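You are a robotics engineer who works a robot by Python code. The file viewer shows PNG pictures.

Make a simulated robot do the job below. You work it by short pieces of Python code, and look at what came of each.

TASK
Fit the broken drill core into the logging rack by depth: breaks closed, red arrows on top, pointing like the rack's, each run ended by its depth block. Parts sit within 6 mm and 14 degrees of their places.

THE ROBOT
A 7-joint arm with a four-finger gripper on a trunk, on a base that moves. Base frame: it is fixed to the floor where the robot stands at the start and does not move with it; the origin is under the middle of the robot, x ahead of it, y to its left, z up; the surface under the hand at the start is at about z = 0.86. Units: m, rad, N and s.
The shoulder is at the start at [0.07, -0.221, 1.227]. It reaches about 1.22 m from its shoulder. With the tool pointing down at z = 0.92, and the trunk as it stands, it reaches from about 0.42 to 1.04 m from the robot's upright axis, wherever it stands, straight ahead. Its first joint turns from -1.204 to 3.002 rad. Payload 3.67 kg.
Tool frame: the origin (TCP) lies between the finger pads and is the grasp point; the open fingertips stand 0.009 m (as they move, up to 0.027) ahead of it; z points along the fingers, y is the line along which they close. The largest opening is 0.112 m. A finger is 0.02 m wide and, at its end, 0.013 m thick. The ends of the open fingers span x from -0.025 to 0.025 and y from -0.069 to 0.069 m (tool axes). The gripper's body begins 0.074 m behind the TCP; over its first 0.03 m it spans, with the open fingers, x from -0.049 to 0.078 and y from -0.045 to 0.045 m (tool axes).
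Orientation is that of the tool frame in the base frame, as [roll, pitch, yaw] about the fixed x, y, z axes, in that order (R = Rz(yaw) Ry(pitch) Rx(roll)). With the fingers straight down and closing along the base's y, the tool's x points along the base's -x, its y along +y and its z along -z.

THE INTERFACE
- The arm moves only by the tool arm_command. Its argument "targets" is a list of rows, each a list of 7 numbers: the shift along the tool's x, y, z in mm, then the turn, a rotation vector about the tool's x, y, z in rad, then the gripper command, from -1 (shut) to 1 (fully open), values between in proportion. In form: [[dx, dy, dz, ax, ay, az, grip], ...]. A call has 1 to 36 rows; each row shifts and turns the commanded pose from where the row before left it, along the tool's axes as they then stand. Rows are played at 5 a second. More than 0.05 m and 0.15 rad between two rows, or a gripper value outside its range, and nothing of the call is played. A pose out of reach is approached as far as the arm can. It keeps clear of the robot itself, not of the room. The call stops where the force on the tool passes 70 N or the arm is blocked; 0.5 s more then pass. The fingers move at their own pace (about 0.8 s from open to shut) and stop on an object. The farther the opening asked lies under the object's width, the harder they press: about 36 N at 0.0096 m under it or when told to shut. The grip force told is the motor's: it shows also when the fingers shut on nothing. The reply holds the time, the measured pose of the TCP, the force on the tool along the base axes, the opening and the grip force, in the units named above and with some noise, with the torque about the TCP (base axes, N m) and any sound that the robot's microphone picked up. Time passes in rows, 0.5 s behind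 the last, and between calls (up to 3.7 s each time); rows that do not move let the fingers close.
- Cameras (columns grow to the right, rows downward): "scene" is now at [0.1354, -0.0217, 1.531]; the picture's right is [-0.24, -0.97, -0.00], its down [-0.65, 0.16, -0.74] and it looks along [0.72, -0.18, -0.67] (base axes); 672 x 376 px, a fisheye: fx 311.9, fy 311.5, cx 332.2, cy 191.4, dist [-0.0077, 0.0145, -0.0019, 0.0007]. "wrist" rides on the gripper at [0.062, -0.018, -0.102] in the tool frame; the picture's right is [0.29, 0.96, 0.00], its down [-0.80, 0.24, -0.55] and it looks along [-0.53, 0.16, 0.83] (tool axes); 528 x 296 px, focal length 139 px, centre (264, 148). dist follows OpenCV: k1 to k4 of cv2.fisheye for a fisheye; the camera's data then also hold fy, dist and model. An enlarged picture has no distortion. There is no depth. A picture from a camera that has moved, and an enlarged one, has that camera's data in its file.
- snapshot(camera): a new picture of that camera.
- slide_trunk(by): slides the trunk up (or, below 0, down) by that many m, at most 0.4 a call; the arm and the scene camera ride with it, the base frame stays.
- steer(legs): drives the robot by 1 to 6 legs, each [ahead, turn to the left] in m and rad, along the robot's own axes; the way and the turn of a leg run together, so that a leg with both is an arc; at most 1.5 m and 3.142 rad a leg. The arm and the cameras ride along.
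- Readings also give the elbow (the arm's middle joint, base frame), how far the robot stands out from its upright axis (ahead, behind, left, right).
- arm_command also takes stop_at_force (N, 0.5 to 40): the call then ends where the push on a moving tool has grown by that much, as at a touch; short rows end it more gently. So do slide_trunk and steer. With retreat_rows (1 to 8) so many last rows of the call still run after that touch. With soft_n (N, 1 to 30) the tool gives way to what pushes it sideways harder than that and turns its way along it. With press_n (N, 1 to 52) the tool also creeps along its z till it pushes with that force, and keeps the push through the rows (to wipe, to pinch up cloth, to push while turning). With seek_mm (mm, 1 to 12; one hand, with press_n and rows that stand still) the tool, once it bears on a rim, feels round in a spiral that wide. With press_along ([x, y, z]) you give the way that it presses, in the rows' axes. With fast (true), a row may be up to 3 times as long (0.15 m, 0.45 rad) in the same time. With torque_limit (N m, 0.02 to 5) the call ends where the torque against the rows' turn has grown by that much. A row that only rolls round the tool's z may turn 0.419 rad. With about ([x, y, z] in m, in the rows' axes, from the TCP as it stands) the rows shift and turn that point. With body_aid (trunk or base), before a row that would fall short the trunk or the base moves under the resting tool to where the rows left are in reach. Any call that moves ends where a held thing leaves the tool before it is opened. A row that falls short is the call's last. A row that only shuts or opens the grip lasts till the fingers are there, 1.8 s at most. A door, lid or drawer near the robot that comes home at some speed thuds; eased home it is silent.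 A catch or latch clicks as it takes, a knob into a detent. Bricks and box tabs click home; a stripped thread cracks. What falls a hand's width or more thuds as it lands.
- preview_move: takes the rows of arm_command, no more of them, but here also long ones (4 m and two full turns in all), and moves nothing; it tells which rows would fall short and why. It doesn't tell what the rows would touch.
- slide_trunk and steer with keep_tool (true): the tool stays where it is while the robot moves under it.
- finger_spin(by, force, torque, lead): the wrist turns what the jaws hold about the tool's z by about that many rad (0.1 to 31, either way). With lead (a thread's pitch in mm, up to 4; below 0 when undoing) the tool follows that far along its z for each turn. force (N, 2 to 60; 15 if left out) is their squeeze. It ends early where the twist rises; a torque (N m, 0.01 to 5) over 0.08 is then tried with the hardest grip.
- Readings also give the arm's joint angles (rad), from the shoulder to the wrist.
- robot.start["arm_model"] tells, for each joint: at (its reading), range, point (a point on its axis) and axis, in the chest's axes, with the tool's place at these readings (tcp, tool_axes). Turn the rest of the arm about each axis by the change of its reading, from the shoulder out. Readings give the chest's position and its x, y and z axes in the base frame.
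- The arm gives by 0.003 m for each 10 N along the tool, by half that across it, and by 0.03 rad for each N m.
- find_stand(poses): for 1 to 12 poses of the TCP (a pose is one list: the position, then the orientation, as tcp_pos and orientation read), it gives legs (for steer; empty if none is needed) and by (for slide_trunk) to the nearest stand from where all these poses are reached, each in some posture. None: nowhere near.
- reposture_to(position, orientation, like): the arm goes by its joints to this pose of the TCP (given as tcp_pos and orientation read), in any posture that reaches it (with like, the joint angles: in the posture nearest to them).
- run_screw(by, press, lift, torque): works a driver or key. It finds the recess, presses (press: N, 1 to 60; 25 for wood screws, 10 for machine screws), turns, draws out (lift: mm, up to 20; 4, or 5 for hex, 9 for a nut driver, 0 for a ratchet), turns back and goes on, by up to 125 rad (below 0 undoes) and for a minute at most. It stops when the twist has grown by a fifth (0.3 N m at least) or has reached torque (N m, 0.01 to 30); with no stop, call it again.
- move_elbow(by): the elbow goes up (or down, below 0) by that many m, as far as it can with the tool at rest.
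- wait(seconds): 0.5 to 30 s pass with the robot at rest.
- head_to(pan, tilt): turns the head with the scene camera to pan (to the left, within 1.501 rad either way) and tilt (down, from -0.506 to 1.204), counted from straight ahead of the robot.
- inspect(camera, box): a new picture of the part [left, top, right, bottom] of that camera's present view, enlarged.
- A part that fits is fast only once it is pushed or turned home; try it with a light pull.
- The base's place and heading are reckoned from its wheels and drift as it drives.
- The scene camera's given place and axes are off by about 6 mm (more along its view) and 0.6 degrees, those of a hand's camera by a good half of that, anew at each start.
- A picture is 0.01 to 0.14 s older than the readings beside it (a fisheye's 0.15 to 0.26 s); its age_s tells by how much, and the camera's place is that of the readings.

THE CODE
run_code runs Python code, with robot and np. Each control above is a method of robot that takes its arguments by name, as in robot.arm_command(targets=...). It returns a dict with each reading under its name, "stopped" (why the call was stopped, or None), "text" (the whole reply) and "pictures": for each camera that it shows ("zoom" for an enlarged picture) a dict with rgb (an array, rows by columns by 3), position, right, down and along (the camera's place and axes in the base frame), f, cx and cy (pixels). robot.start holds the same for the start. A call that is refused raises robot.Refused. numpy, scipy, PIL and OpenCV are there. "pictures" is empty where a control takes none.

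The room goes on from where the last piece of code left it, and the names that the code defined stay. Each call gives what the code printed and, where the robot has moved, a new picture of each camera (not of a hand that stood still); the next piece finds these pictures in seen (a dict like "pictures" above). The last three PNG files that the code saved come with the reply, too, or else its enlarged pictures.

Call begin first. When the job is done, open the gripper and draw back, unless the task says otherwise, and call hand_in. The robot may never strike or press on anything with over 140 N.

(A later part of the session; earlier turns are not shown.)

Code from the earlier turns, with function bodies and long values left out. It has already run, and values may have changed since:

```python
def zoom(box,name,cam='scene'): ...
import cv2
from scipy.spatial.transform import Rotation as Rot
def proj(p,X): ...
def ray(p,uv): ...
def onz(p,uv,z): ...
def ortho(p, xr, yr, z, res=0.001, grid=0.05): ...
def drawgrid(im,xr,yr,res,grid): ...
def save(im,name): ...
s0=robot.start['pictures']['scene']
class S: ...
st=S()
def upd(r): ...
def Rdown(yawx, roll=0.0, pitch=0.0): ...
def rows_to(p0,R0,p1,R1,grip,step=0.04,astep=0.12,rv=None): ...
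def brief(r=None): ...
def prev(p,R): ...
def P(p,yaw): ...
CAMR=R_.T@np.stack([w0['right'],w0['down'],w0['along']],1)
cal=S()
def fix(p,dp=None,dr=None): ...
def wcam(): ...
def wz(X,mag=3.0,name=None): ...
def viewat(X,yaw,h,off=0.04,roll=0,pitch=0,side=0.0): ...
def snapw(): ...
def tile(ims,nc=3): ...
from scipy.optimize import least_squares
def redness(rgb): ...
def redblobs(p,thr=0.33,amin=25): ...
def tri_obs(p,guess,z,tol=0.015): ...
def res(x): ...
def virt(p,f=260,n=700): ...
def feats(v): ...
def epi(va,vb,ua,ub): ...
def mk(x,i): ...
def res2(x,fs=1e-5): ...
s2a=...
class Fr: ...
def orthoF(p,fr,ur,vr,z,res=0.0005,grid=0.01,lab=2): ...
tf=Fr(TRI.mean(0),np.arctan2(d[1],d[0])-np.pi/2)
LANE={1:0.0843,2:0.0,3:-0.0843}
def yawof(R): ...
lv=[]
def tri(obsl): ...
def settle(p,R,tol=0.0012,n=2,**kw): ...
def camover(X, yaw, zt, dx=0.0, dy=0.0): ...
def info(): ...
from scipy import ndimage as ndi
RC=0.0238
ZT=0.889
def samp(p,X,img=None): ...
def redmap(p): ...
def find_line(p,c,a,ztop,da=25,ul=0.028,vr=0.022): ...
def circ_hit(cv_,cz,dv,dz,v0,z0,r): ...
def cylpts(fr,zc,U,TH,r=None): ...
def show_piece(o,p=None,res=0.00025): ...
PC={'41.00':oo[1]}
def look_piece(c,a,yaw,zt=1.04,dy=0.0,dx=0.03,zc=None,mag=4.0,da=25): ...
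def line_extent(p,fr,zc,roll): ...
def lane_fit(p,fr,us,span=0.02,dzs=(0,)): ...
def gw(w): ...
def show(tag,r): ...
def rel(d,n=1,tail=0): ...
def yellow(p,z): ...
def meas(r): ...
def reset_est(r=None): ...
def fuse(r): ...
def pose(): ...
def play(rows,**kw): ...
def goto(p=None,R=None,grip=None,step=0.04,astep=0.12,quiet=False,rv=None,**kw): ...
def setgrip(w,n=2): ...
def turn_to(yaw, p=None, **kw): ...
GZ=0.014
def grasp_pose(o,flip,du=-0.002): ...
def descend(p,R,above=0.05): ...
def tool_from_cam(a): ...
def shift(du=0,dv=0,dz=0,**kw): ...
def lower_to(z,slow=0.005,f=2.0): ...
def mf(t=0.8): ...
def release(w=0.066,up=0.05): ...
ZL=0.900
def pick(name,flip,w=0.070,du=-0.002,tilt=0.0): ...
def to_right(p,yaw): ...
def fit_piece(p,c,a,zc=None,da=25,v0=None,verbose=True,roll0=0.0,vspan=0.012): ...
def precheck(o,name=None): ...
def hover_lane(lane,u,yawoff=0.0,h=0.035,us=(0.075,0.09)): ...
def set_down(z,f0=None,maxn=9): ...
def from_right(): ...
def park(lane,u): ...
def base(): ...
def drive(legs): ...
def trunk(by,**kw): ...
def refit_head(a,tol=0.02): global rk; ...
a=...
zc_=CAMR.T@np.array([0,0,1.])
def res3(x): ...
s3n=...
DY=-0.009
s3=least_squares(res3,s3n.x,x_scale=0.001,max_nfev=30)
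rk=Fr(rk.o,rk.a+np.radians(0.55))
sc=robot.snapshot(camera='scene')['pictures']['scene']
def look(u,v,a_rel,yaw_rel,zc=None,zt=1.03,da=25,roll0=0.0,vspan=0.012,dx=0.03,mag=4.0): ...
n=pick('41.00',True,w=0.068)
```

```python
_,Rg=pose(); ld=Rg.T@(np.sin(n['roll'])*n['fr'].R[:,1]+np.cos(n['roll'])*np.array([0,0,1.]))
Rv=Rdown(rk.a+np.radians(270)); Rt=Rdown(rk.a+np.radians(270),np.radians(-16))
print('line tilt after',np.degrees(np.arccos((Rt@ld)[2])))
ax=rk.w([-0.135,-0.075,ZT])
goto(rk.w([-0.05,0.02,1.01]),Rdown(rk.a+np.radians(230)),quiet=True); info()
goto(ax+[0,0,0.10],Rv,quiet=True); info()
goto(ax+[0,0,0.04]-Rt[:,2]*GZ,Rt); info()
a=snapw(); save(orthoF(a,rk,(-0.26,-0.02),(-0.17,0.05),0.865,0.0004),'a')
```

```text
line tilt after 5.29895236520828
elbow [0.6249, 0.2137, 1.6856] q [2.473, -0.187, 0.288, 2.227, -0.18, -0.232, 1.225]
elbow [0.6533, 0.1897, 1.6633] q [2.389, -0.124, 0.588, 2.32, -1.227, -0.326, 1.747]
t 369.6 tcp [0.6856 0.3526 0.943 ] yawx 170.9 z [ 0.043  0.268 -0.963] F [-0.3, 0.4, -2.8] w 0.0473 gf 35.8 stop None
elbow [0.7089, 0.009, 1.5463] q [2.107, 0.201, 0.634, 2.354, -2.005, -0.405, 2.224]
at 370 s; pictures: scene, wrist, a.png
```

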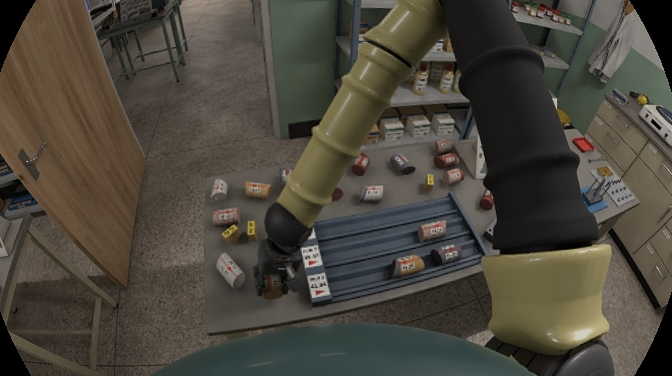

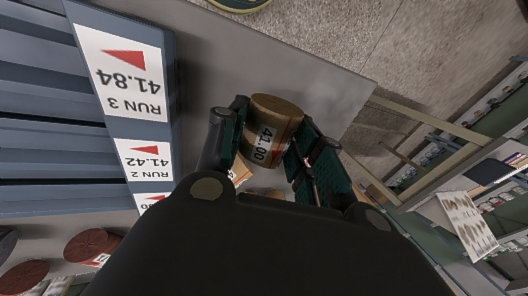

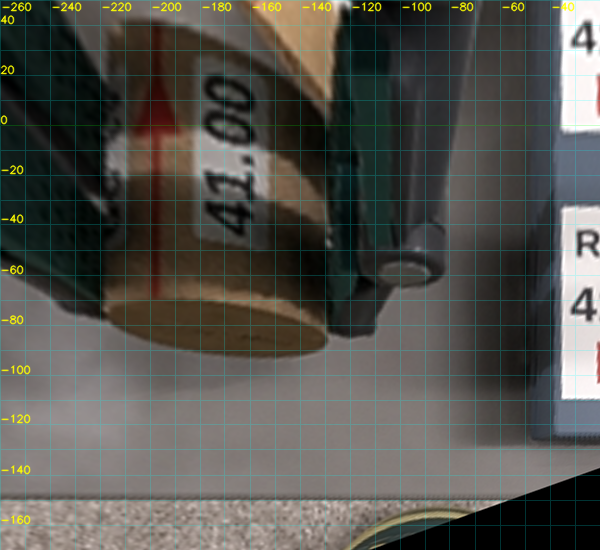

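```python
df=set_down(ZT+GZ*np.cos(np.radians(16))+0.0003)
if df[2]>1.8:
    setgrip(0.066,2); mf(0.5); p,R=pose(); goto(p-R[:,2]*0.04,R,step=0.008,quiet=True); goto(p+[0,0,0.09],Rv,quiet=True)
    o=look(-0.132,-0.073,90,270,zt=1.0,da=8,roll0=0,vspan=0.010,mag=3.2); PC['41.00']=o
    save(show_piece(o),'a')
```

```text
down at [-0.1318 -0.0746  0.9   ] df [-0.13  0.57  0.4 ] steps 8
at 383 s; pictures: scene, wrist
```

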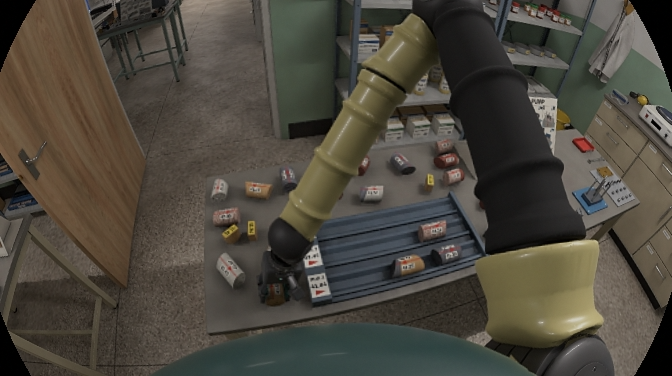

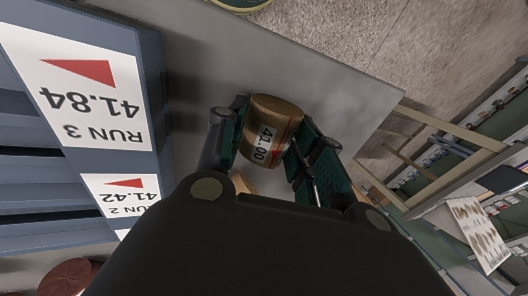

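```python
for i in range(6):
    f=mf(); print(np.round(pose()[0],4),st.r['tcp_pos'],f,st.r['torque'])
    if f[2]>-0.8: break
    shift(dz=-0.0008,quiet=True)
a=snapw(); print(tool_from_cam(a)[0])
```

```text
[0.6853 0.3526 0.9   ] [0.6842, 0.3532, 0.8993] [-0.62  0.24 -0.19] [0.03, -0.09, 0.04]
[0.6856596  0.35249673 0.8998737 ]
at 384 s; pictures: scene, wrist
```

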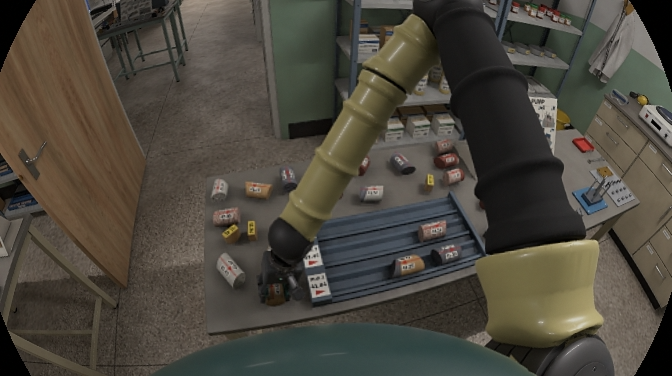

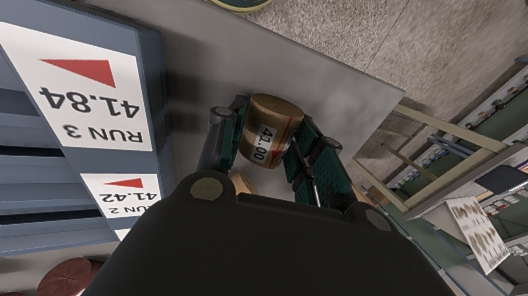

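```python
setgrip(0.066,2); mf(0.5); p,R=pose(); goto(p-R[:,2]*0.04,R,step=0.008,quiet=True); goto(p+[0,0,0.09],Rv,quiet=True)
o=look(-0.132,-0.073,90,270,zt=1.0,da=8,roll0=0,vspan=0.010,mag=3.2); PC['41.00']=o
save(show_piece(o),'a')
```

```text
c [0.6883 0.354 ] head -8.9 roll -0.2 line -31.4..22.8 r 23.8 sc 80
   rack frame [-0.1336 -0.0718] rel head 90.2 q [2.29, 0.019, 0.681, 2.241, -1.251, -0.532, 1.698] elbow [0.682, 0.1115, 1.6295]
at 390 s; pictures: scene, wrist, a.png
```

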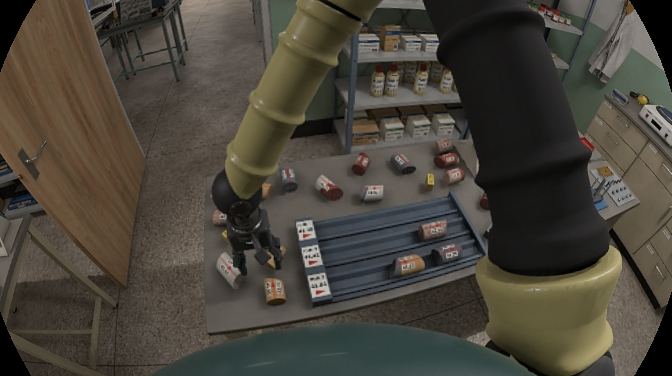

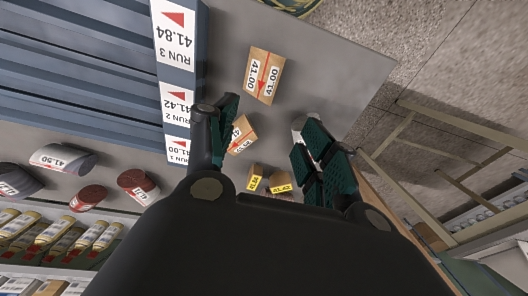

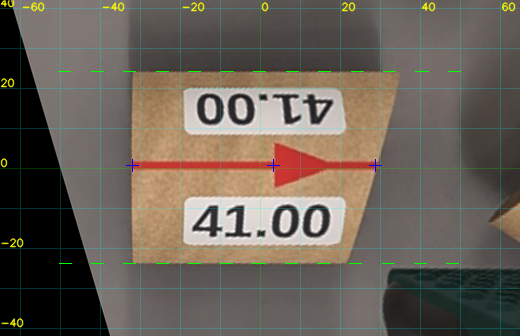

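```python
X,e=tri([(s0,(333,124)),(sc,(353,108))]); print('shelf corner',rk.l(X),e)
def lab(im,t):
    im=np.ascontiguousarray(im); cv2.putText(im,t,(30,im.shape[0]-8),cv2.FONT_HERSHEY_SIMPLEX,0.6,(255,255,255),2,cv2.LINE_AA); return im
def survey(L):
    out=[]
    for name,u,v,a_rel in L:
        print(name,end=' ')
        try:
            PC[name]=look(u,v,a_rel,180,zt=1.04,vspan=0.003,mag=3.6); out.append(lab(show_piece(PC[name]),name))
        except Exception as ex:
            print('failed',ex); out.append(lab(st.last['rgb'].copy(),name))
    return out
out=survey([('41.06',-0.12,0.027,55),('41.63',-0.24,0.005,-55),('42.05',-0.246,0.182,0),('41.57',-0.266,0.30,-95),('41.12',-0.14,0.268,155),('41.42',-0.042,0.29,-90)])
save(tile(out),'a')
```

```text
shelf corner [0.47934653 1.29668861 0.44818746] [0.0156, 0.0156]
41.06   ! turn off by [0.001 0.001 0.144]
c [0.7875 0.325 ] head -40.9 roll -0.0 line -36.6..23.6 r 23.8 sc 69
   rack frame [-0.1207  0.0307] rel head 58.2 q [1.702, 0.59, 1.321, 2.149, -1.574, -1.361, -3.012] elbow [0.6777, -0.1644, 1.3608]
41.63 c [0.7797 0.4484] head -157.1 roll -0.2 line -41.6..36.0 r 23.8 sc 101
   rack frame [-0.2413  0.0035] rel head -57.9 q [2.306, -0.03, 0.733, 2.053, -0.972, -0.628, 3.014] elbow [0.6742, 0.1403, 1.6414]
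42.05   ! pose off by [-75.2   9.3   1.3]
  ! turn off by [-0.004 -0.    -2.636]
c [0.9599 0.4192] head -98.5 roll -0.2 line -38.4..32.0 r 23.5 sc 86
   rack frame [-0.241   0.1861] rel head 0.7 q [2.234, -0.134, 0.539, 1.634, -0.539, -0.714, 2.433] elbow [0.7059, 0.1842, 1.6035]
41.57 c [1.0718 0.4284] head 162.0 roll -0.5 line -33.2..27.4 r 23.8 sc 98
   rack frame [-0.2679  0.295 ] rel head -98.9 q [2.066, -0.154, 0.546, 1.26, -0.518, -0.913, 2.309] elbow [0.7448, 0.1901, 1.5275]
41.12 c [1.0307 0.3113] head 58.2 roll -0.5 line -45.4..33.4 r 23.8 sc 102
   rack frame [-0.1457  0.273 ] rel head 157.3 q [2.169, 0.019, 0.478, 1.518, -0.571, -0.798, 2.271] elbow [0.7177, 0.0996, 1.5797]
41.42 c [1.043  0.2039] head -7.3 roll -0.2 line -41.6..33.6 r 23.8 sc 131
   rack frame [-0.0416  0.3022] rel head 91.9 q [2.164, 0.145, 0.424, 1.522, -0.611, -0.805, 2.164] elbow [0.7057, 0.036, 1.5742]
at 424 s; pictures: scene, wrist, a.png
```

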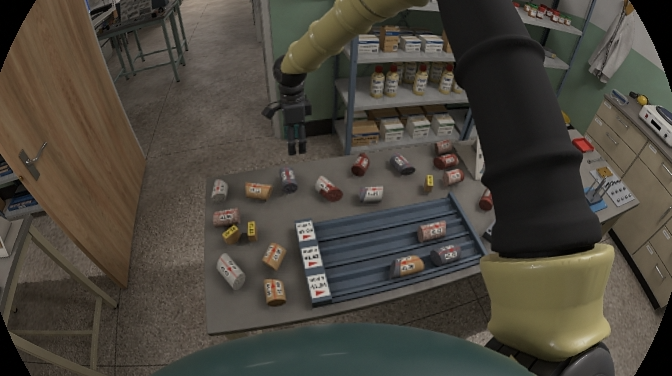

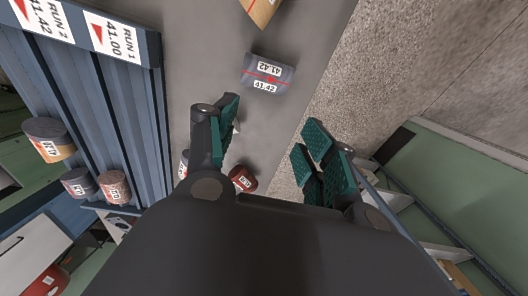

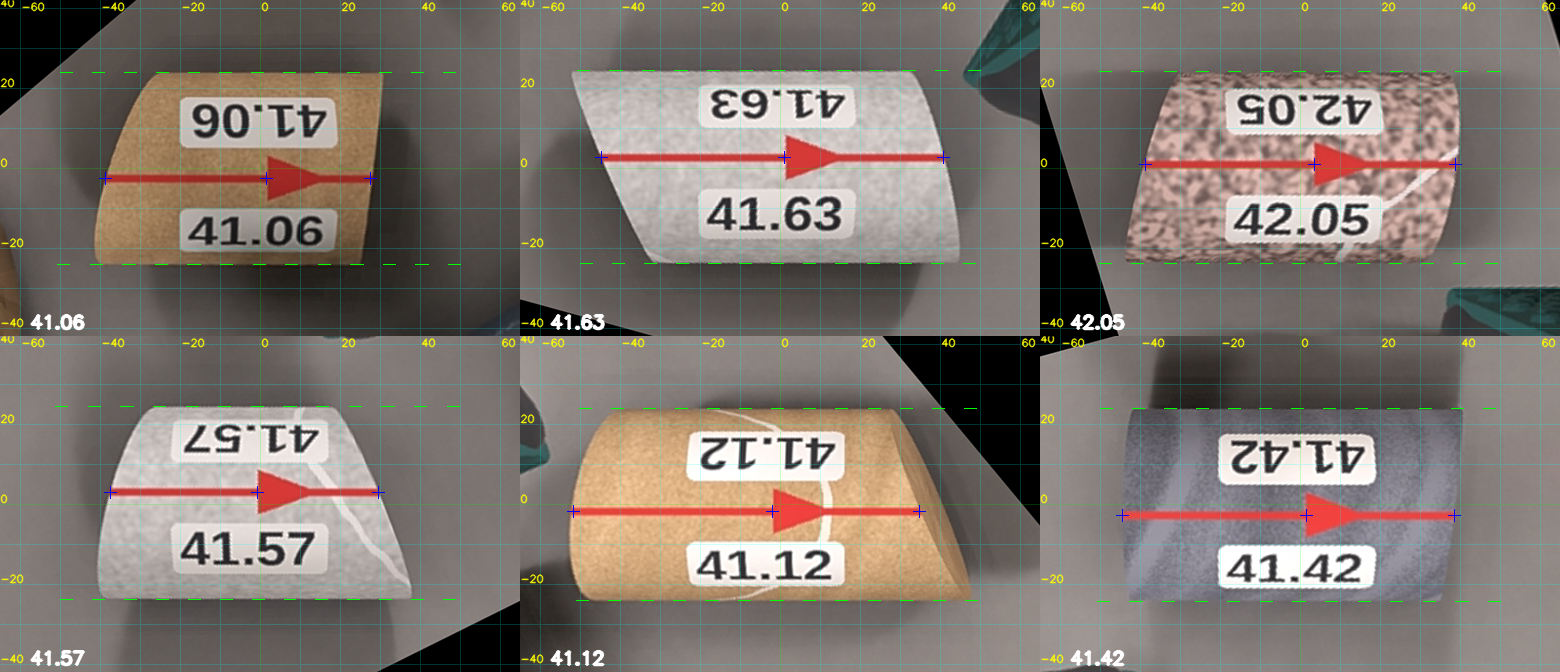

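```python
def plan_rows(p,yaw,long,step=0.04,astep=0.12):
    p0,R0=pose(); d=(yaw-yawof(R0)+np.pi)%(2*np.pi)-np.pi
    if long: d-=np.sign(d)*2*np.pi
    p=np.array(p,float); n=int(max(1,np.ceil(np.linalg.norm(p-p0)/step),np.ceil(abs(d)/astep)))
    rows=[]; pa,Ra=p0,R0; y0=yawof(R0)
    for i in range(1,n+1):
        pb=p0+(p-p0)*i/n; Rb=Rdown(y0+d*i/n)
        rows.append(list(map(float,Ra.T@(pb-pa)*1000))+list(map(float,Rot.from_matrix(Ra.T@Rb).as_rotvec()))+[float(st.grip)]); pa,Ra=pb,Rb
    return rows
def travel(p,yaw,order=(False,True)):
    msgs=[]
    for long in order:
        t=robot.preview_move(targets=plan_rows(p,yaw,long,0.06,0.2))['text']
        if t.startswith('every row'):
            rows=plan_rows(p,yaw,long)
            for i in range(0,len(rows),36):
                r=play(rows[i:i+36])
                if r['stopped']: brief(); raise RuntimeError('stopped in travel')
            if np.linalg.norm(pose()[0]-p)>0.005 or abs((yawof(pose()[1])-yaw+np.pi)%(2*np.pi)-np.pi)>0.02: goto(p,Rdown(yaw))
            return r
        msgs.append(t)
    raise RuntimeError('no way: '+' | '.join(msgs))
def turn_to(yaw,p=None): return travel(pose()[0] if p is None else p,np.radians(yaw))
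upd(robot.move_elbow(by=0.2)); info()
out=survey([('41.71',0.072,0.228,120),('41.50',0.198,0.172,-10),('41.78',0.202,0.302,55),('41.27',0.338,0.275,105),('41.99',0.497,0.178,15),('41.92',0.510,0.252,10),('42.20',0.535,0.322,15),('41.84',0.59,0.095,35)])
save(tile(out),'a')
```

```text
elbow [0.7062, 0.1271, 1.5978] q [2.225, -0.045, 0.192, 1.522, -0.187, -0.717, 1.873]
41.71 c [0.9543 0.1023] head -159.5 roll -0.2 line -38.0..27.0 r 23.8 sc 86
   rack frame [0.0728 0.2307] rel head -60.4 q [2.321, 0.082, 0.093, 1.744, -0.22, -0.595, 1.766] elbow [0.6668, 0.0592, 1.6363]
41.50 c [ 0.885  -0.0155] head -108.3 roll -0.7 line -40.2..30.8 r 23.5 sc 115
   rack frame [0.2001 0.181 ] rel head -9.2 q [2.388, 0.239, -0.035, 1.861, -0.298, -0.531, 1.648] elbow [0.6196, -0.0199, 1.6565]
41.78 c [ 1.0123 -0.0406] head 132.6 roll -0.0 line -36.8..27.6 r 23.8 sc 55
   rack frame [0.2046 0.3106] rel head -128.2 q [2.227, 0.241, 0.047, 1.497, -0.274, -0.738, 1.621] elbow [0.6709, -0.0252, 1.5901]
41.27 c [ 0.971  -0.1749] head 7.6 roll -0.5 line -45.8..37.6 r 23.5 sc 115
   rack frame [0.3438 0.2911] rel head 106.7 q [2.267, 0.412, -0.038, 1.491, -0.337, -0.756, 1.482] elbow [0.622, -0.105, 1.5883]
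41.99 c [ 0.85   -0.3125] head 88.9 roll -0.2 line -33.8..25.4 r 23.8 sc 71
   rack frame [0.4989 0.1934] rel head -172.0 q [2.398, 0.616, -0.208, 1.557, -0.424, -0.735, 1.311] elbow [0.5347, -0.1896, 1.5961]
41.92 c [ 0.9222 -0.3455] head -90.9 roll -0.2 line -37.8..30.4 r 23.5 sc 68
   rack frame [0.5199 0.2699] rel head 8.2 q [2.251, 0.607, -0.101, 1.323, -0.379, -0.852, 1.283] elbow [0.5768, -0.1881, 1.5514]
42.20 c [ 1.0007 -0.3014] head -96.4 roll -5.3 line 74.4..77.0 r 23.8 sc 9
   rack frame [0.464  0.3405] rel head 2.8 q [2.089, 0.599, -0.002, 1.033, -0.335, -1.004, 1.229] elbow [0.6185, -0.1894, 1.4903]
41.84 c [ 0.7217 -0.3852] head -61.1 roll -0.2 line -41.2..35.8 r 23.5 sc 67
   rack frame [0.5909 0.0783] rel head 38.0 q [2.529, 0.737, -0.363, 1.6, -0.489, -0.724, 1.211] elbow [0.4623, -0.2317, 1.6004]
at 443 s; pictures: scene, wrist, a.png
```

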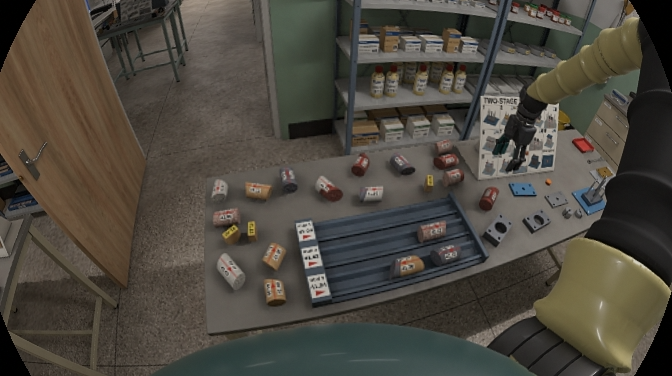

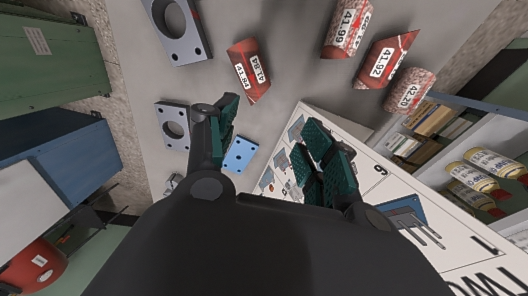

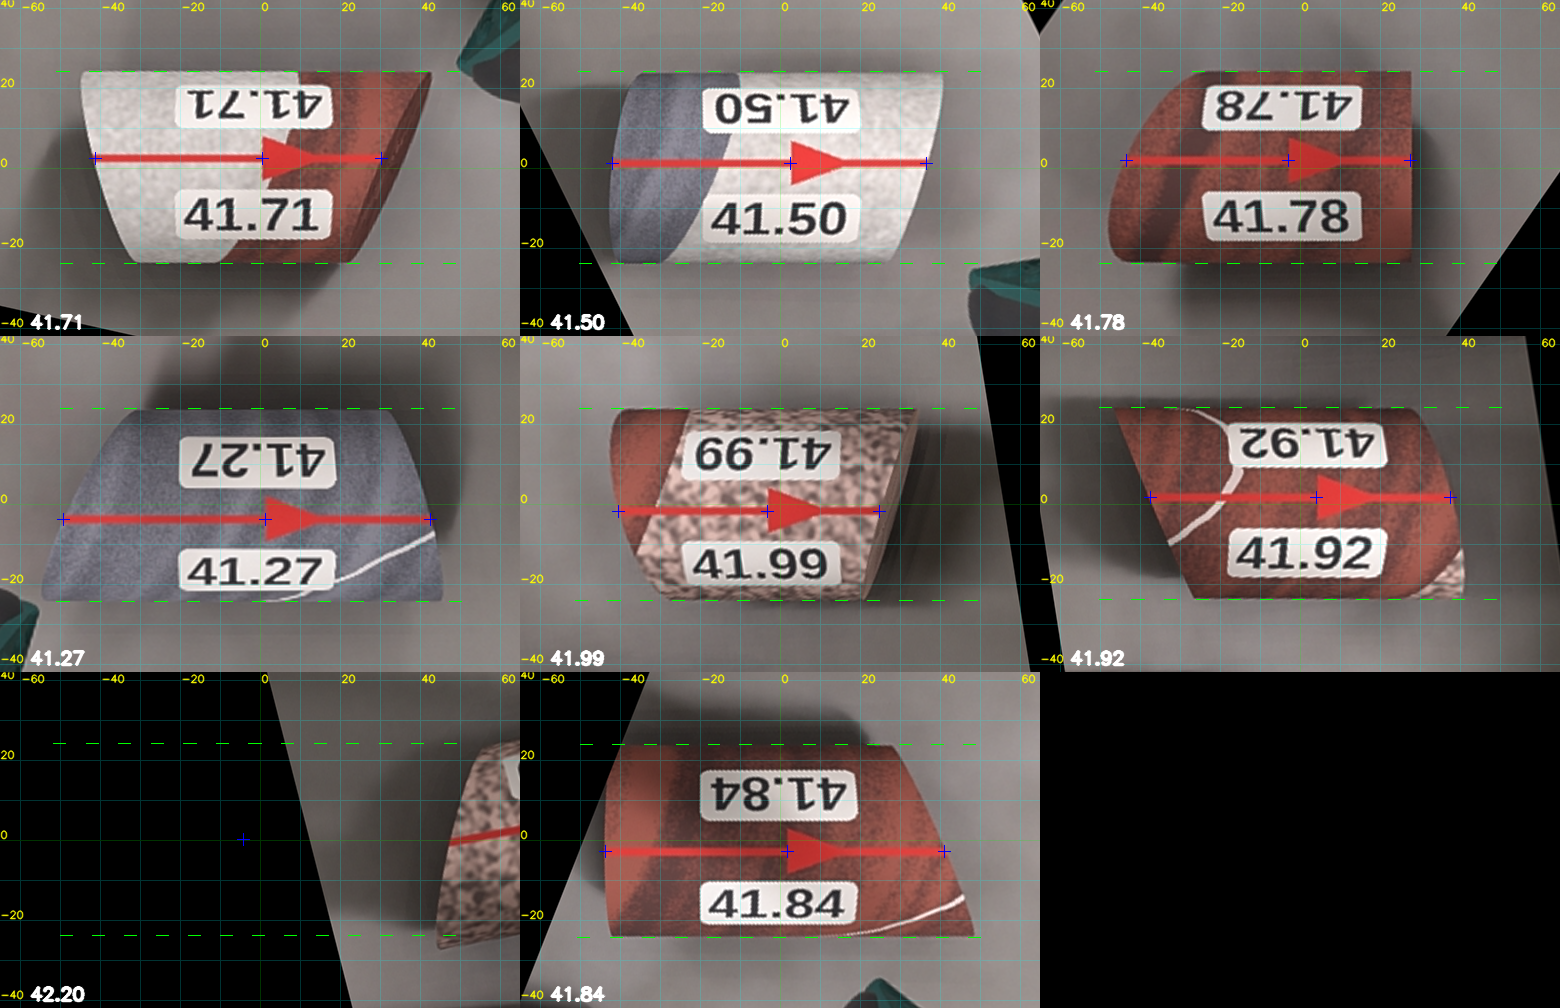

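```python
a=snapw(); save(orthoF(a,rk,(0.40,0.80),(0.05,0.42),0.865,0.0005),'a')
s2_=robot.snapshot(camera='scene')['pictures']['scene']
save(tile([orthoF(p,rk,(0.40,1.1),(-0.1,0.6),0.865,0.0012,0.05) for p in (sc,s2_)],2),'b')
save(cv2.resize(a['rgb'],None,fx=2,fy=2,interpolation=cv2.INTER_CUBIC),'c')
print(rk.l(a['position']))
```

```text
[0.56001366 0.08960287 1.14619179]
at 443 s; pictures: a.png, b.png, c.png
```

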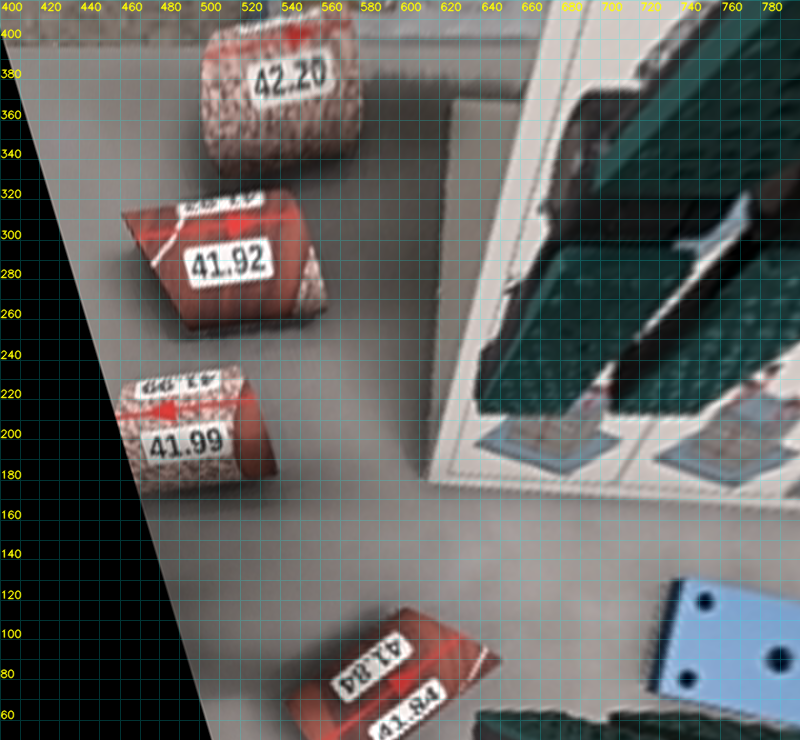

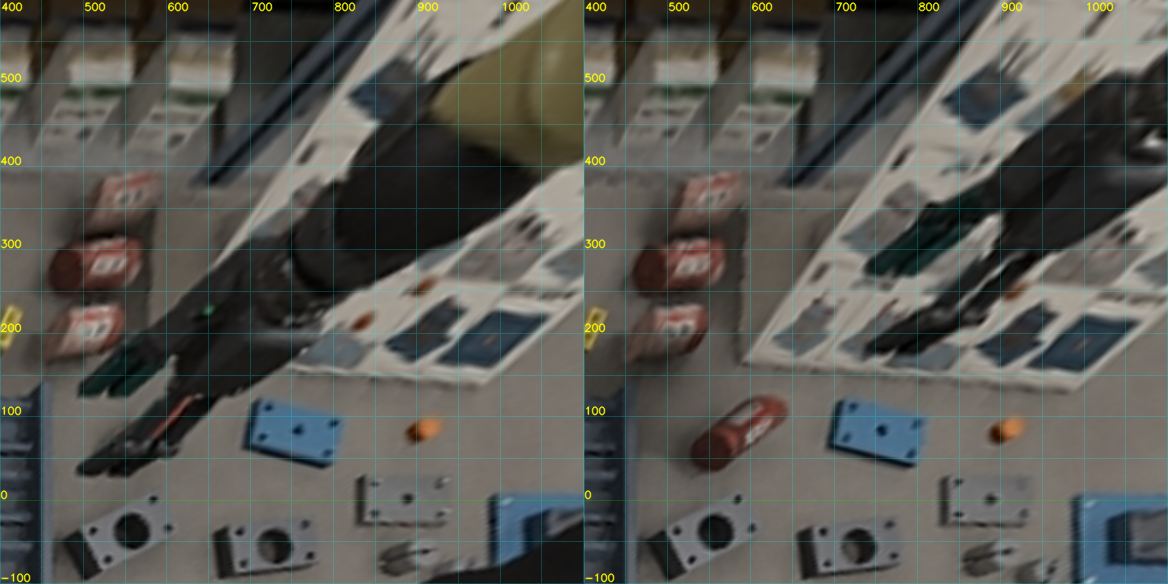

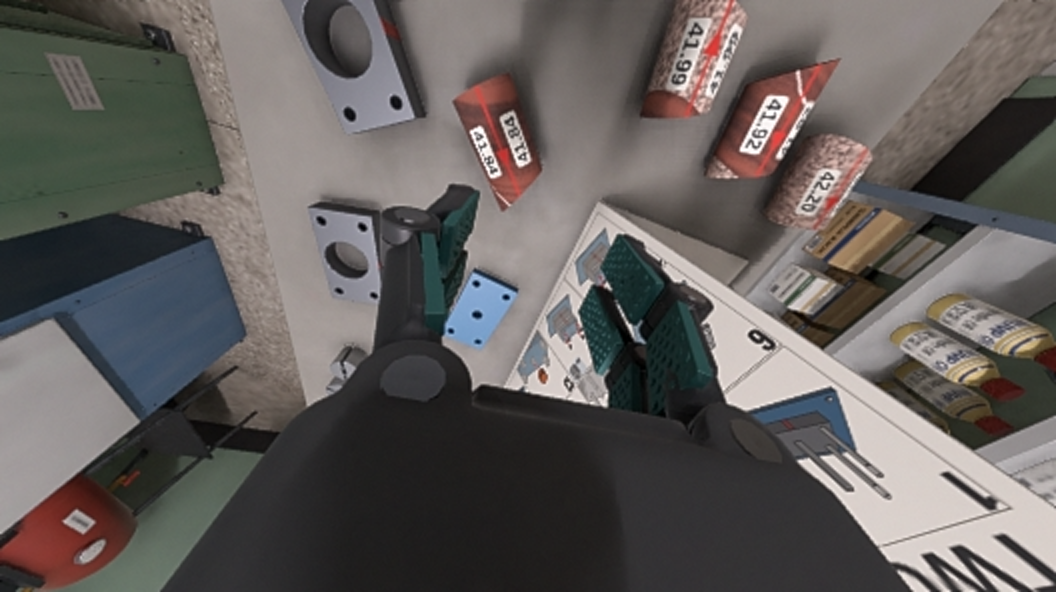

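```python
def precheck(o,name=None):
    fr=o['fr']; a=wz(fr.w([0,0,o['zc']+0.015]),2.6); st.last=a
    try:
        n=fit_piece(a,fr.o,fr.a,o['zc'],da=6,roll0=0.0,vspan=0.0)
        m=fit_piece(a,fr.o,fr.a,o['zc'],da=6,roll0=0.0,vspan=0.003,verbose=False)
    except Exception as e:
        save(a['rgb'],'pre'); raise
    if name: save(show_piece(n),name)
    d=fr.l(n['fr'].o); print('  moved (mm)',np.round(d[:2]*1000,1),'roll by outline %.1f'%np.degrees(m['roll']))
    return n,d
def pick(name,w=0.070,du=0.004,zt=1.02):
    o=PC[name]; p,R=grasp_pose(o,True,du); st.grip=gw(w)
    q=pose()[0]
    if q[2]<zt-0.005: goto([q[0],q[1],zt],quiet=True)
    travel(np.array([p[0],p[1],zt]),yawof(R)); info()
    t=prev_txt(p,R)
    if not t.startswith('every'): raise RuntimeError(t)
    goto(p+[0,0,0.055],R,step=0.02,quiet=True); upd(robot.wait(seconds=0.5))
    n,d=precheck(o,'pre')
    if np.abs(d[:2]).max()>0.005 or abs((n['u1']-n['u0'])-(o['u1']-o['u0']))>0.004 or abs((n['fr'].a-o['fr'].a+np.pi)%(2*np.pi)-np.pi)>0.05: raise RuntimeError('piece not where it was')
    pt,Rt=tool_from_cam(n['view']); p2,R2=grasp_pose(n,True,du)
    p0,R0=pose(); tgt=p0+(p2-pt); tgt[2]=0.5*(tgt[2]+p[2])
    Rn=R0@Rot.from_rotvec([0,0,Rot.from_matrix(Rt.T@R2).as_rotvec()[2]]).as_matrix()
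    goto([tgt[0],tgt[1],p0[2]-0.005],Rn,quiet=True)
    r=goto(tgt,Rn,stop_at_force=5,step=0.01,quiet=True)
    if r['stopped']: raise RuntimeError('stopped on the way down')
    setgrip(0.034,2); brief()
    if not 0.045<st.r['width']<0.051: raise RuntimeError('odd width')
    a=wz(tgt,2.2); st.gz=tool_from_cam(a)[0][2]-o['zc']
    goto(tgt+[0,0,0.035],Rn,step=0.01,quiet=True); f=mf(0.6); print('  weight',f,st.r['width'],'gz %.4f'%st.gz)
    goto([tgt[0],tgt[1],zt],Rn,quiet=True)
    st.held=name; st.du=du
    return n
def prev_txt(p,R):
    p0,R0=pose(); return robot.preview_move(targets=rows_to(p0,R0,np.array(p,float),R,st.grip,0.03,0.1))['text']
END={1:0.0,2:0.0,3:0.0}; PLACED={1:[],2:[],3:[]}
def hover(lane,gap,h=0.04,zt=1.0):
    o=PC[st.held]; u=END[lane]+gap-(o['u0']-st.du); R=Rdown(rk.a+np.pi)
    p=rk.w([u,LANE[lane]+0.0,ZL+st.gz+h])
    travel(np.array([p[0],p[1],zt]),rk.a+np.pi); goto(p,R,quiet=True,step=0.02); upd(robot.wait(seconds=0.5)); info()
    a=wz(p+R@np.array([0.03,0,0.03]),1.6); pt,Rt=tool_from_cam(a); st.last=a
    h=fit_piece(a,pt,rk.a,pt[2]-st.gz,da=3,vspan=0.0); hl=rk.l(h['fr'].o); pl=rk.l(pt)
    us=[x for x in (u-0.075,u-0.06,u-0.045) if x>0.009] or [0.012]
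    lf=lane_fit(a,rk,us,span=0.006)
    print('  lane',np.round(lf,4).tolist()); print('  tool',np.round(pl,4),'piece rel tool',np.round((hl-pl)[:2]*1000,1),'rel head %.1f'%np.degrees(h['fr'].a-rk.a))
    st.s=hl[0]+h['u0']-pl[0]; st.lf=lf; st.pl=pl; st.hl=hl; st.lane=lane
    save(a['rgb'],'hover')
    return a
goto(rk.w([0.45,0.05,1.06]),quiet=True)
travel(rk.w([0.05,0.0,1.05]),rk.a+np.pi); info()
n=pick('41.00',du=0.002)
a=hover(1,0.012)
```

```text
elbow [0.5801, 0.1468, 1.7335] q [2.581, -0.052, 0.145, 2.335, -0.152, -0.25, 1.885]
elbow [0.6113, 0.2404, 1.6971] q [2.508, -0.215, 0.538, 2.316, -0.737, -0.236, 1.29]
c [0.6876 0.3533] head -8.9 roll -0.0 line -31.0..22.6 r 23.8 sc 40
  moved (mm) [-0.6 -0.8] roll by outline -0.2
t 458.7 tcp [0.69   0.3525 0.9018] yawx 171.3 z [ 0.001 -0.001 -1.   ] F [0.5, -1.4, 0.1] w 0.0474 gf 35.8 stop None
  weight [ 0.1   0.02 -2.72] 0.0474 gz 0.0146
elbow [0.6718, 0.0407, 1.6241] q [2.283, 0.127, 0.241, 2.107, -0.929, -0.328, 2.55]
c [0.8157 0.1545] head -99.1 roll 0.0 line -31.2..22.2 r 24.1 sc 51
  lane [[0.012, 0.0002, 1.2354, 0.3801]]
  tool [0.046  0.0856 0.9532] piece rel tool [-2.8 -0. ] rel head 0.0
at 466 s; pictures: scene, wrist, pre.png, hover.png
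```

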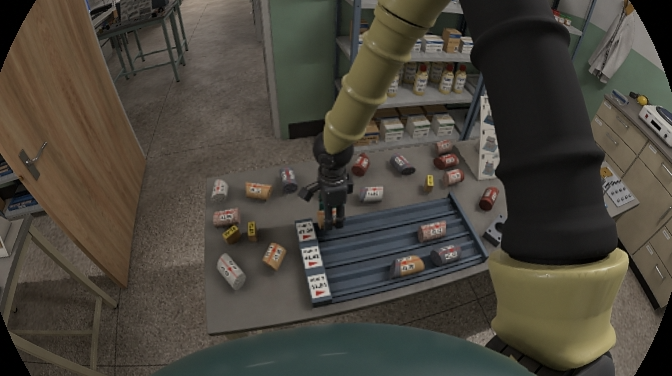

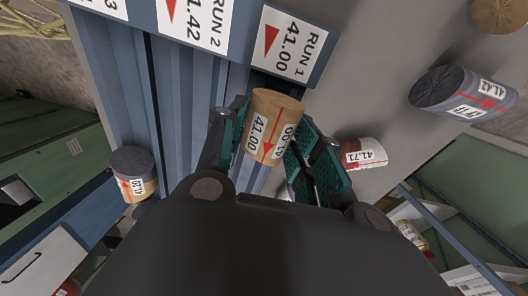

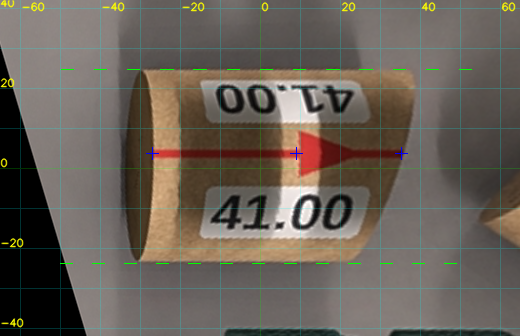

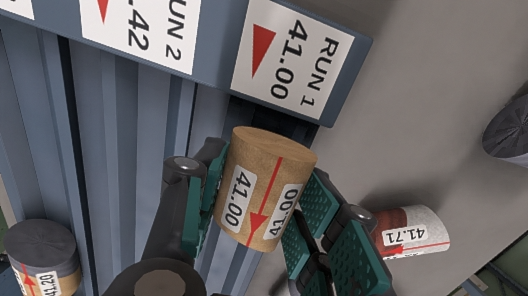

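```python
def nudge(du=0,dv=0,dz=0,n=1):
    p,R=pose(); d=R.T@(rk.R@np.array([du,dv,dz]))*1000/n
    return play([list(map(float,d))+[0,0,0,st.grip]]*n)
def fl(t=0.7): return mf(t)@rk.R
def seat(z,f0,maxn=14):
    p,R=pose()
    if p[2]>z+0.003:
        r=goto([p[0],p[1],z+0.003],R,step=0.005,stop_at_force=4,quiet=True)
        if r['stopped']: raise RuntimeError('touched early')
    for i in range(maxn):
        f=fl()-f0
        if f[2]>1.5: break
        nudge(dz=-0.0007)
    print('  seat at',np.round(rk.l(pose()[0]),4),'df',np.round(f,2),'steps',i)
    return f
def center_and_seat():
    lf=st.lf; good=lf[lf[:,2]>2.0*lf[:,3]]
    if len(good)==0 or np.ptp(good[:,1])>0.001: raise RuntimeError('lane fit unsure')
    nudge(dv=LANE[st.lane]+np.median(good[:,1])-st.pl[1]); st.f0=fl(1.2)
    f=seat(ZL+st.gz,st.f0)
    if f[2]<1.5: raise RuntimeError('no seat')
    # side force tells which rail it sits on: move with it and seat again
    for k in range(3):
        if abs(f[1])<0.45*f[2] or abs(f[1])<1.0: break
        nudge(dv=np.sign(f[1])*0.0006); 
        for i in range(4):
            f=fl()-st.f0
            if f[2]>1.5: break
            nudge(dz=-0.0005)
        print('  re-seat',np.round(rk.l(pose()[0]),4),np.round(f,2))
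    st.up=0.0003*f[2]+0.0005; nudge(dz=st.up); print('  lifted',np.round(fl()-st.f0,2))
def push_home(maxd=0.005,thr=1.8,stp=0.0004):
    d=0;log=[]
    while True:
        f=fl()-st.f0; log.append(np.round(f,1).tolist())
        if f[0]>thr or np.linalg.norm(f)>5 or d>=maxd: break
        nudge(du=-stp); d+=stp
    print('  pushed %.1f mm'%(d*1e3),log[-4:],'at',np.round(rk.l(pose()[0]),4)); return f
center_and_seat()
nudge(du=-(st.pl[0]+st.s-0.0025),n=4)
f=push_home(0.006)
a=wz(pose()[0]+pose()[1]@np.array([0.03,0,0]),2.5,'a'); print(rk.l(tool_from_cam(a)[0])[0]+st.s)
```

```text
seat at [0.0447 0.083  0.9141] df [ 0.58 -0.25  2.38] steps 6
  lifted [-0.03  0.15  0.41]
  pushed 2.0 mm [[-0.3, -0.0, 1.0], [-0.4, 0.2, 0.9], [1.8, -0.5, 1.2], [2.8, -0.6, -0.8]] at [0.0334 0.0836 0.9152]
0.001037588738204219
at 486 s; pictures: scene, wrist, a.png
```

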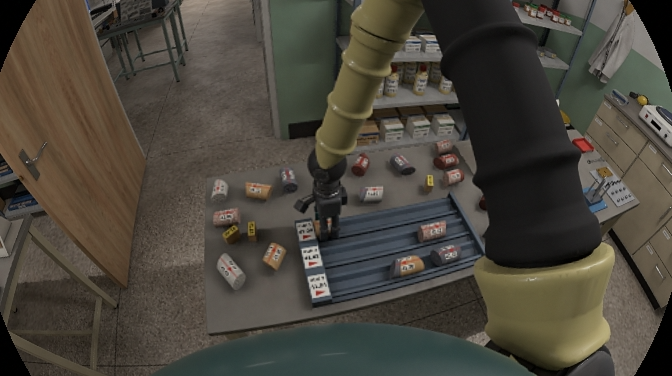

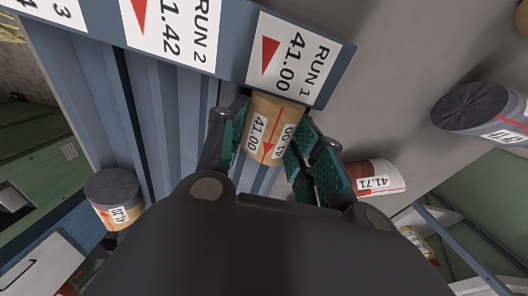

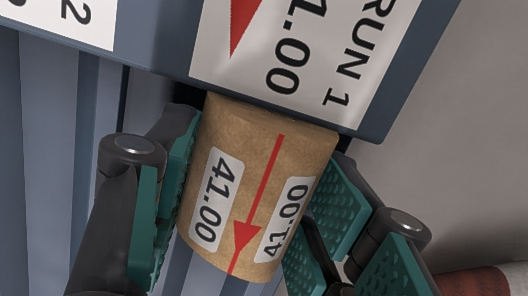

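```python
def finish(view=True):
    for i in range(5):
        nudge(dz=-0.0005); f=fl()-st.f0
        if f[2]>1.5: break
    print('  before release',np.round(f,1))
    setgrip(0.052,1); setgrip(0.064,2); p,R=pose(); goto(p+[0,0,0.03],R,step=0.007,quiet=True)
    name=st.held; lane=st.lane; o=PC[name]; uc=rk.l(p)[0]-st.du
    goto(rk.w([uc+0.035,LANE[lane]-0.018,1.0]),Rdown(rk.a+np.pi),quiet=True); upd(robot.wait(seconds=0.5))
    c=rk.w([uc,LANE[lane],0.915]); a=wz(rk.w([uc-0.012,LANE[lane],0.915]),2.4); st.last=a
    st.held=None
    n=fit_piece(a,c,rk.a,ZL,da=3,vspan=0.0); q=rk.l(n['fr'].o)
    lf=lane_fit(a,rk,[min(uc+0.0,0.43),min(uc+0.02,0.43)],span=0.006)
    print('  placed',name,'base at',np.round(q[:2],4),'head %.1f'%np.degrees(n['fr'].a-rk.a),'lane',np.round(lf[:,1]+LANE[lane],4),'start %.4f'%(q[0]+o['u0']),'prev end %.4f'%END[lane])
    END[lane]=q[0]+o['u1']; PLACED[lane].append((name,q[0])); print('  END',END)
    save(orthoF(a,rk,(uc-0.07,uc+0.06),(LANE[lane]-0.04,LANE[lane]+0.04),ZL+RC,0.00017),'placed')
    return a
a=finish()
save(orthoF(a,rk,(-0.04,0.08),(0.045,0.125),0.9007,0.00017),'b')
```

```text
before release [4.2 0.4 1.9]
c [0.8158 0.1667] head -99.3 roll -0.0 line -31.6..22.4 r 23.8 sc 68
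  placed 41.00 base at [0.0311 0.0838] head -0.2 lane [0.0839 0.0838] start -0.0003 prev end 0.0000
  END {1: np.float64(0.053899345866883594), 2: 0.0, 3: 0.0}
at 492 s; pictures: scene, wrist, placed.png, b.png
```

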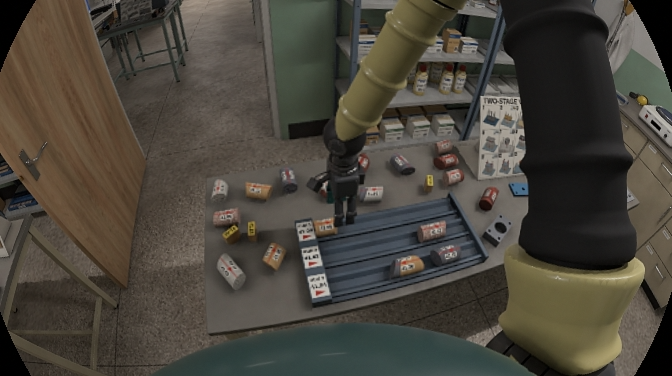

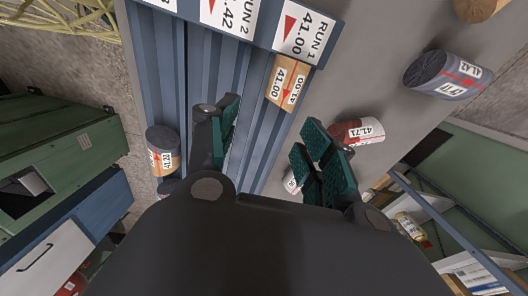

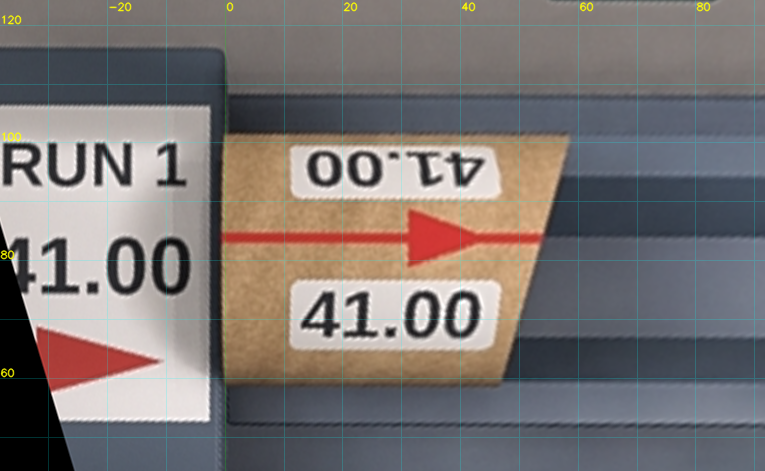

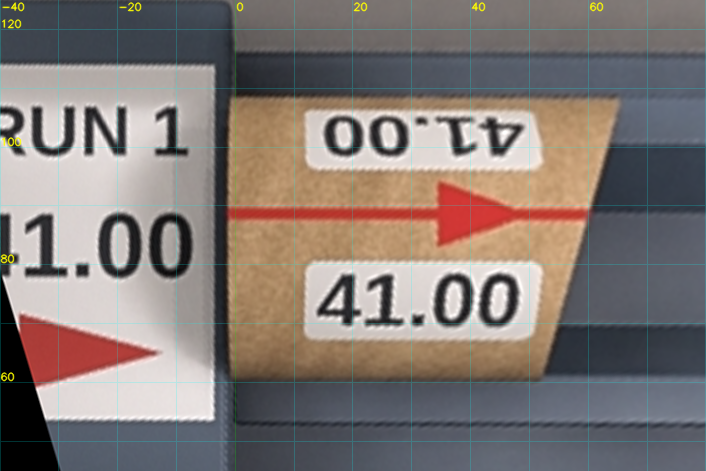

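```python
def gap_view(name='gap'):
    p,R=pose(); upd(robot.wait(seconds=0.5)); ub=rk.l(p)[0]+st.s
    a=wz(rk.w([ub,LANE[st.lane],ZL+RC]),3.0); pt,_=tool_from_cam(a); pl=rk.l(pt); us_=pl[0]+st.s
    us=np.arange(us_-0.022,us_+0.008,0.0001); vs=pl[1]+np.arange(-0.003,0.003,0.0001); U,Vv=np.meshgrid(us,vs)
    I=samp(a,rk.w(np.stack([U,Vv,np.full_like(U,ZL+RC+0.0005)],-1)),redmap(a)); pr=ndi.uniform_filter1d(I,8,axis=0).max(0)
    ref=min(np.median(pr[-40:]),np.median(pr[:40])); lo=pr.min(); thr=max(0.5*(ref+lo),0.62*ref); off=np.where(pr<thr)[0]
    g=(off[-1]-off[0]+1)*0.0001 if len(off) and lo<0.8*ref else 0.0
    print('  gap %.1f mm'%(g*1e3),'ref %.0f lo %.0f'%(ref,lo),'held start err %.1f'%((us[off[-1]]-us_)*1e3 if len(off) else 0))
    im=orthoF(a,rk,(us_-0.04,us_+0.03),(pl[1]-0.035,pl[1]+0.035),ZL+RC,0.00017); save(im,name)
    return g
def approach(g0=0.005):
    d=st.pl[0]+st.s-END[st.lane]-g0
    p,R=pose(); r=goto(p-rk.R[:,0]*d,R,step=0.003,stop_at_force=5,quiet=True)
    if r['stopped']: raise RuntimeError('stopped while sliding')
    print('  after slide',np.round(fl()-st.f0,1)); return gap_view()
def finish():
    for i in range(5):
        nudge(dz=-0.0005); f=fl()-st.f0
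        if f[2]>1.5: break
    print('  before release',np.round(f,1))
    setgrip(0.052,1); setgrip(0.064,2); p,R=pose(); goto(p+[0,0,0.03],R,step=0.007,quiet=True)
    name=st.held; lane=st.lane; o=PC[name]; uc=rk.l(p)[0]-st.du; st.held=None
    q,Rq=camover(rk.w([uc,LANE[lane],0]),np.degrees(rk.a)+180,1.0 if lane<3 else 0.98,0.04)
    goto(q,Rq,quiet=True); upd(robot.wait(seconds=0.5))
    c=rk.w([uc,LANE[lane],0.915]); a=wz(rk.w([uc-0.012,LANE[lane],0.915]),2.4); st.last=a
    save(orthoF(a,rk,(uc-0.075,uc+0.055),(LANE[lane]-0.04,LANE[lane]+0.04),ZL+RC,0.00017),'placed')
    sc_,ang,vl=find_line(a,c,rk.a,ZL+RC,3,ul=0.024); fr=Fr(Fr(c,ang).w([0,vl,0]),ang)
    us=np.arange(-0.012,0.012,0.0001); U,Vv=np.meshgrid(us,np.r_[np.arange(-0.0042,-0.0025,0.0002),np.arange(0.0025,0.0042,0.0002)])
    pr=samp(a,fr.w(np.stack([U,Vv,np.full_like(U,ZL+RC-0.0003)],-1)),redmap(a)).mean(0); ub=us[np.argmax(ndi.gaussian_filter1d(pr,3,order=1))]
    q=rk.l(fr.w([ub,0,0]))
    lf=lane_fit(a,rk,[min(uc+0.0,0.43),min(uc+0.02,0.43)],span=0.006)
    print('  placed',name,'base at',np.round(q[:2],4),'head %.1f'%np.degrees(ang-rk.a),'lane',np.round(lf[:,1]+LANE[lane],4),'start %.4f'%(q[0]+o['u0']),'prev end %.4f'%END[lane])
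    END[lane]=float(q[0]+o['u1']); PLACED[lane].append((name,float(q[0]))); print('  END',END)
    return a
n=pick('41.06',du=0.004)
a=hover(1,0.03); center_and_seat(); g=approach()
```

```text
elbow [0.6707, 0.0699, 1.6341] q [2.299, 0.098, 0.621, 2.135, -1.091, -0.588, 1.962]
c [0.7863 0.3242] head -40.9 roll 0.0 line -36.2..23.4 r 23.8 sc 62
  moved (mm) [-0.4 -1.4] roll by outline -0.2
t 501.7 tcp [0.7901 0.3224 0.9015] yawx 139.1 z [-0.003 -0.002 -1.   ] F [-1.8, -0.1, -0.3] w 0.0476 gf 35.5 stop None
  weight [ 0.05  0.46 -2.78] 0.0476 gz 0.0148
elbow [0.6503, -0.0201, 1.6241] q [2.3, 0.248, 0.147, 2.119, -0.965, -0.332, 2.431]
c [0.8013 0.0752] head -99.0 roll 0.0 line -36.6..23.6 r 24.1 sc 51
  lane [[0.0495, 0.0002, 0.2517, 0.1457], [0.0645, -0.0023, 0.9297, 0.2802], [0.0795, -0.002, 1.6727, 0.6247]]
  tool [0.1273 0.0836 0.9547] piece rel tool [-3.6  0.4] rel head 0.2
  seat at [0.1235 0.0837 0.9129] df [-0.62 -0.59  2.92] steps 6
  lifted [ 0.06 -0.41  0.02]
  after slide [ 0.1 -0.   0. ]
  gap 1.6 mm ref 94 lo 6 held start err -0.4
at 526 s; pictures: scene, wrist, pre.png, hover.png, gap.png
```

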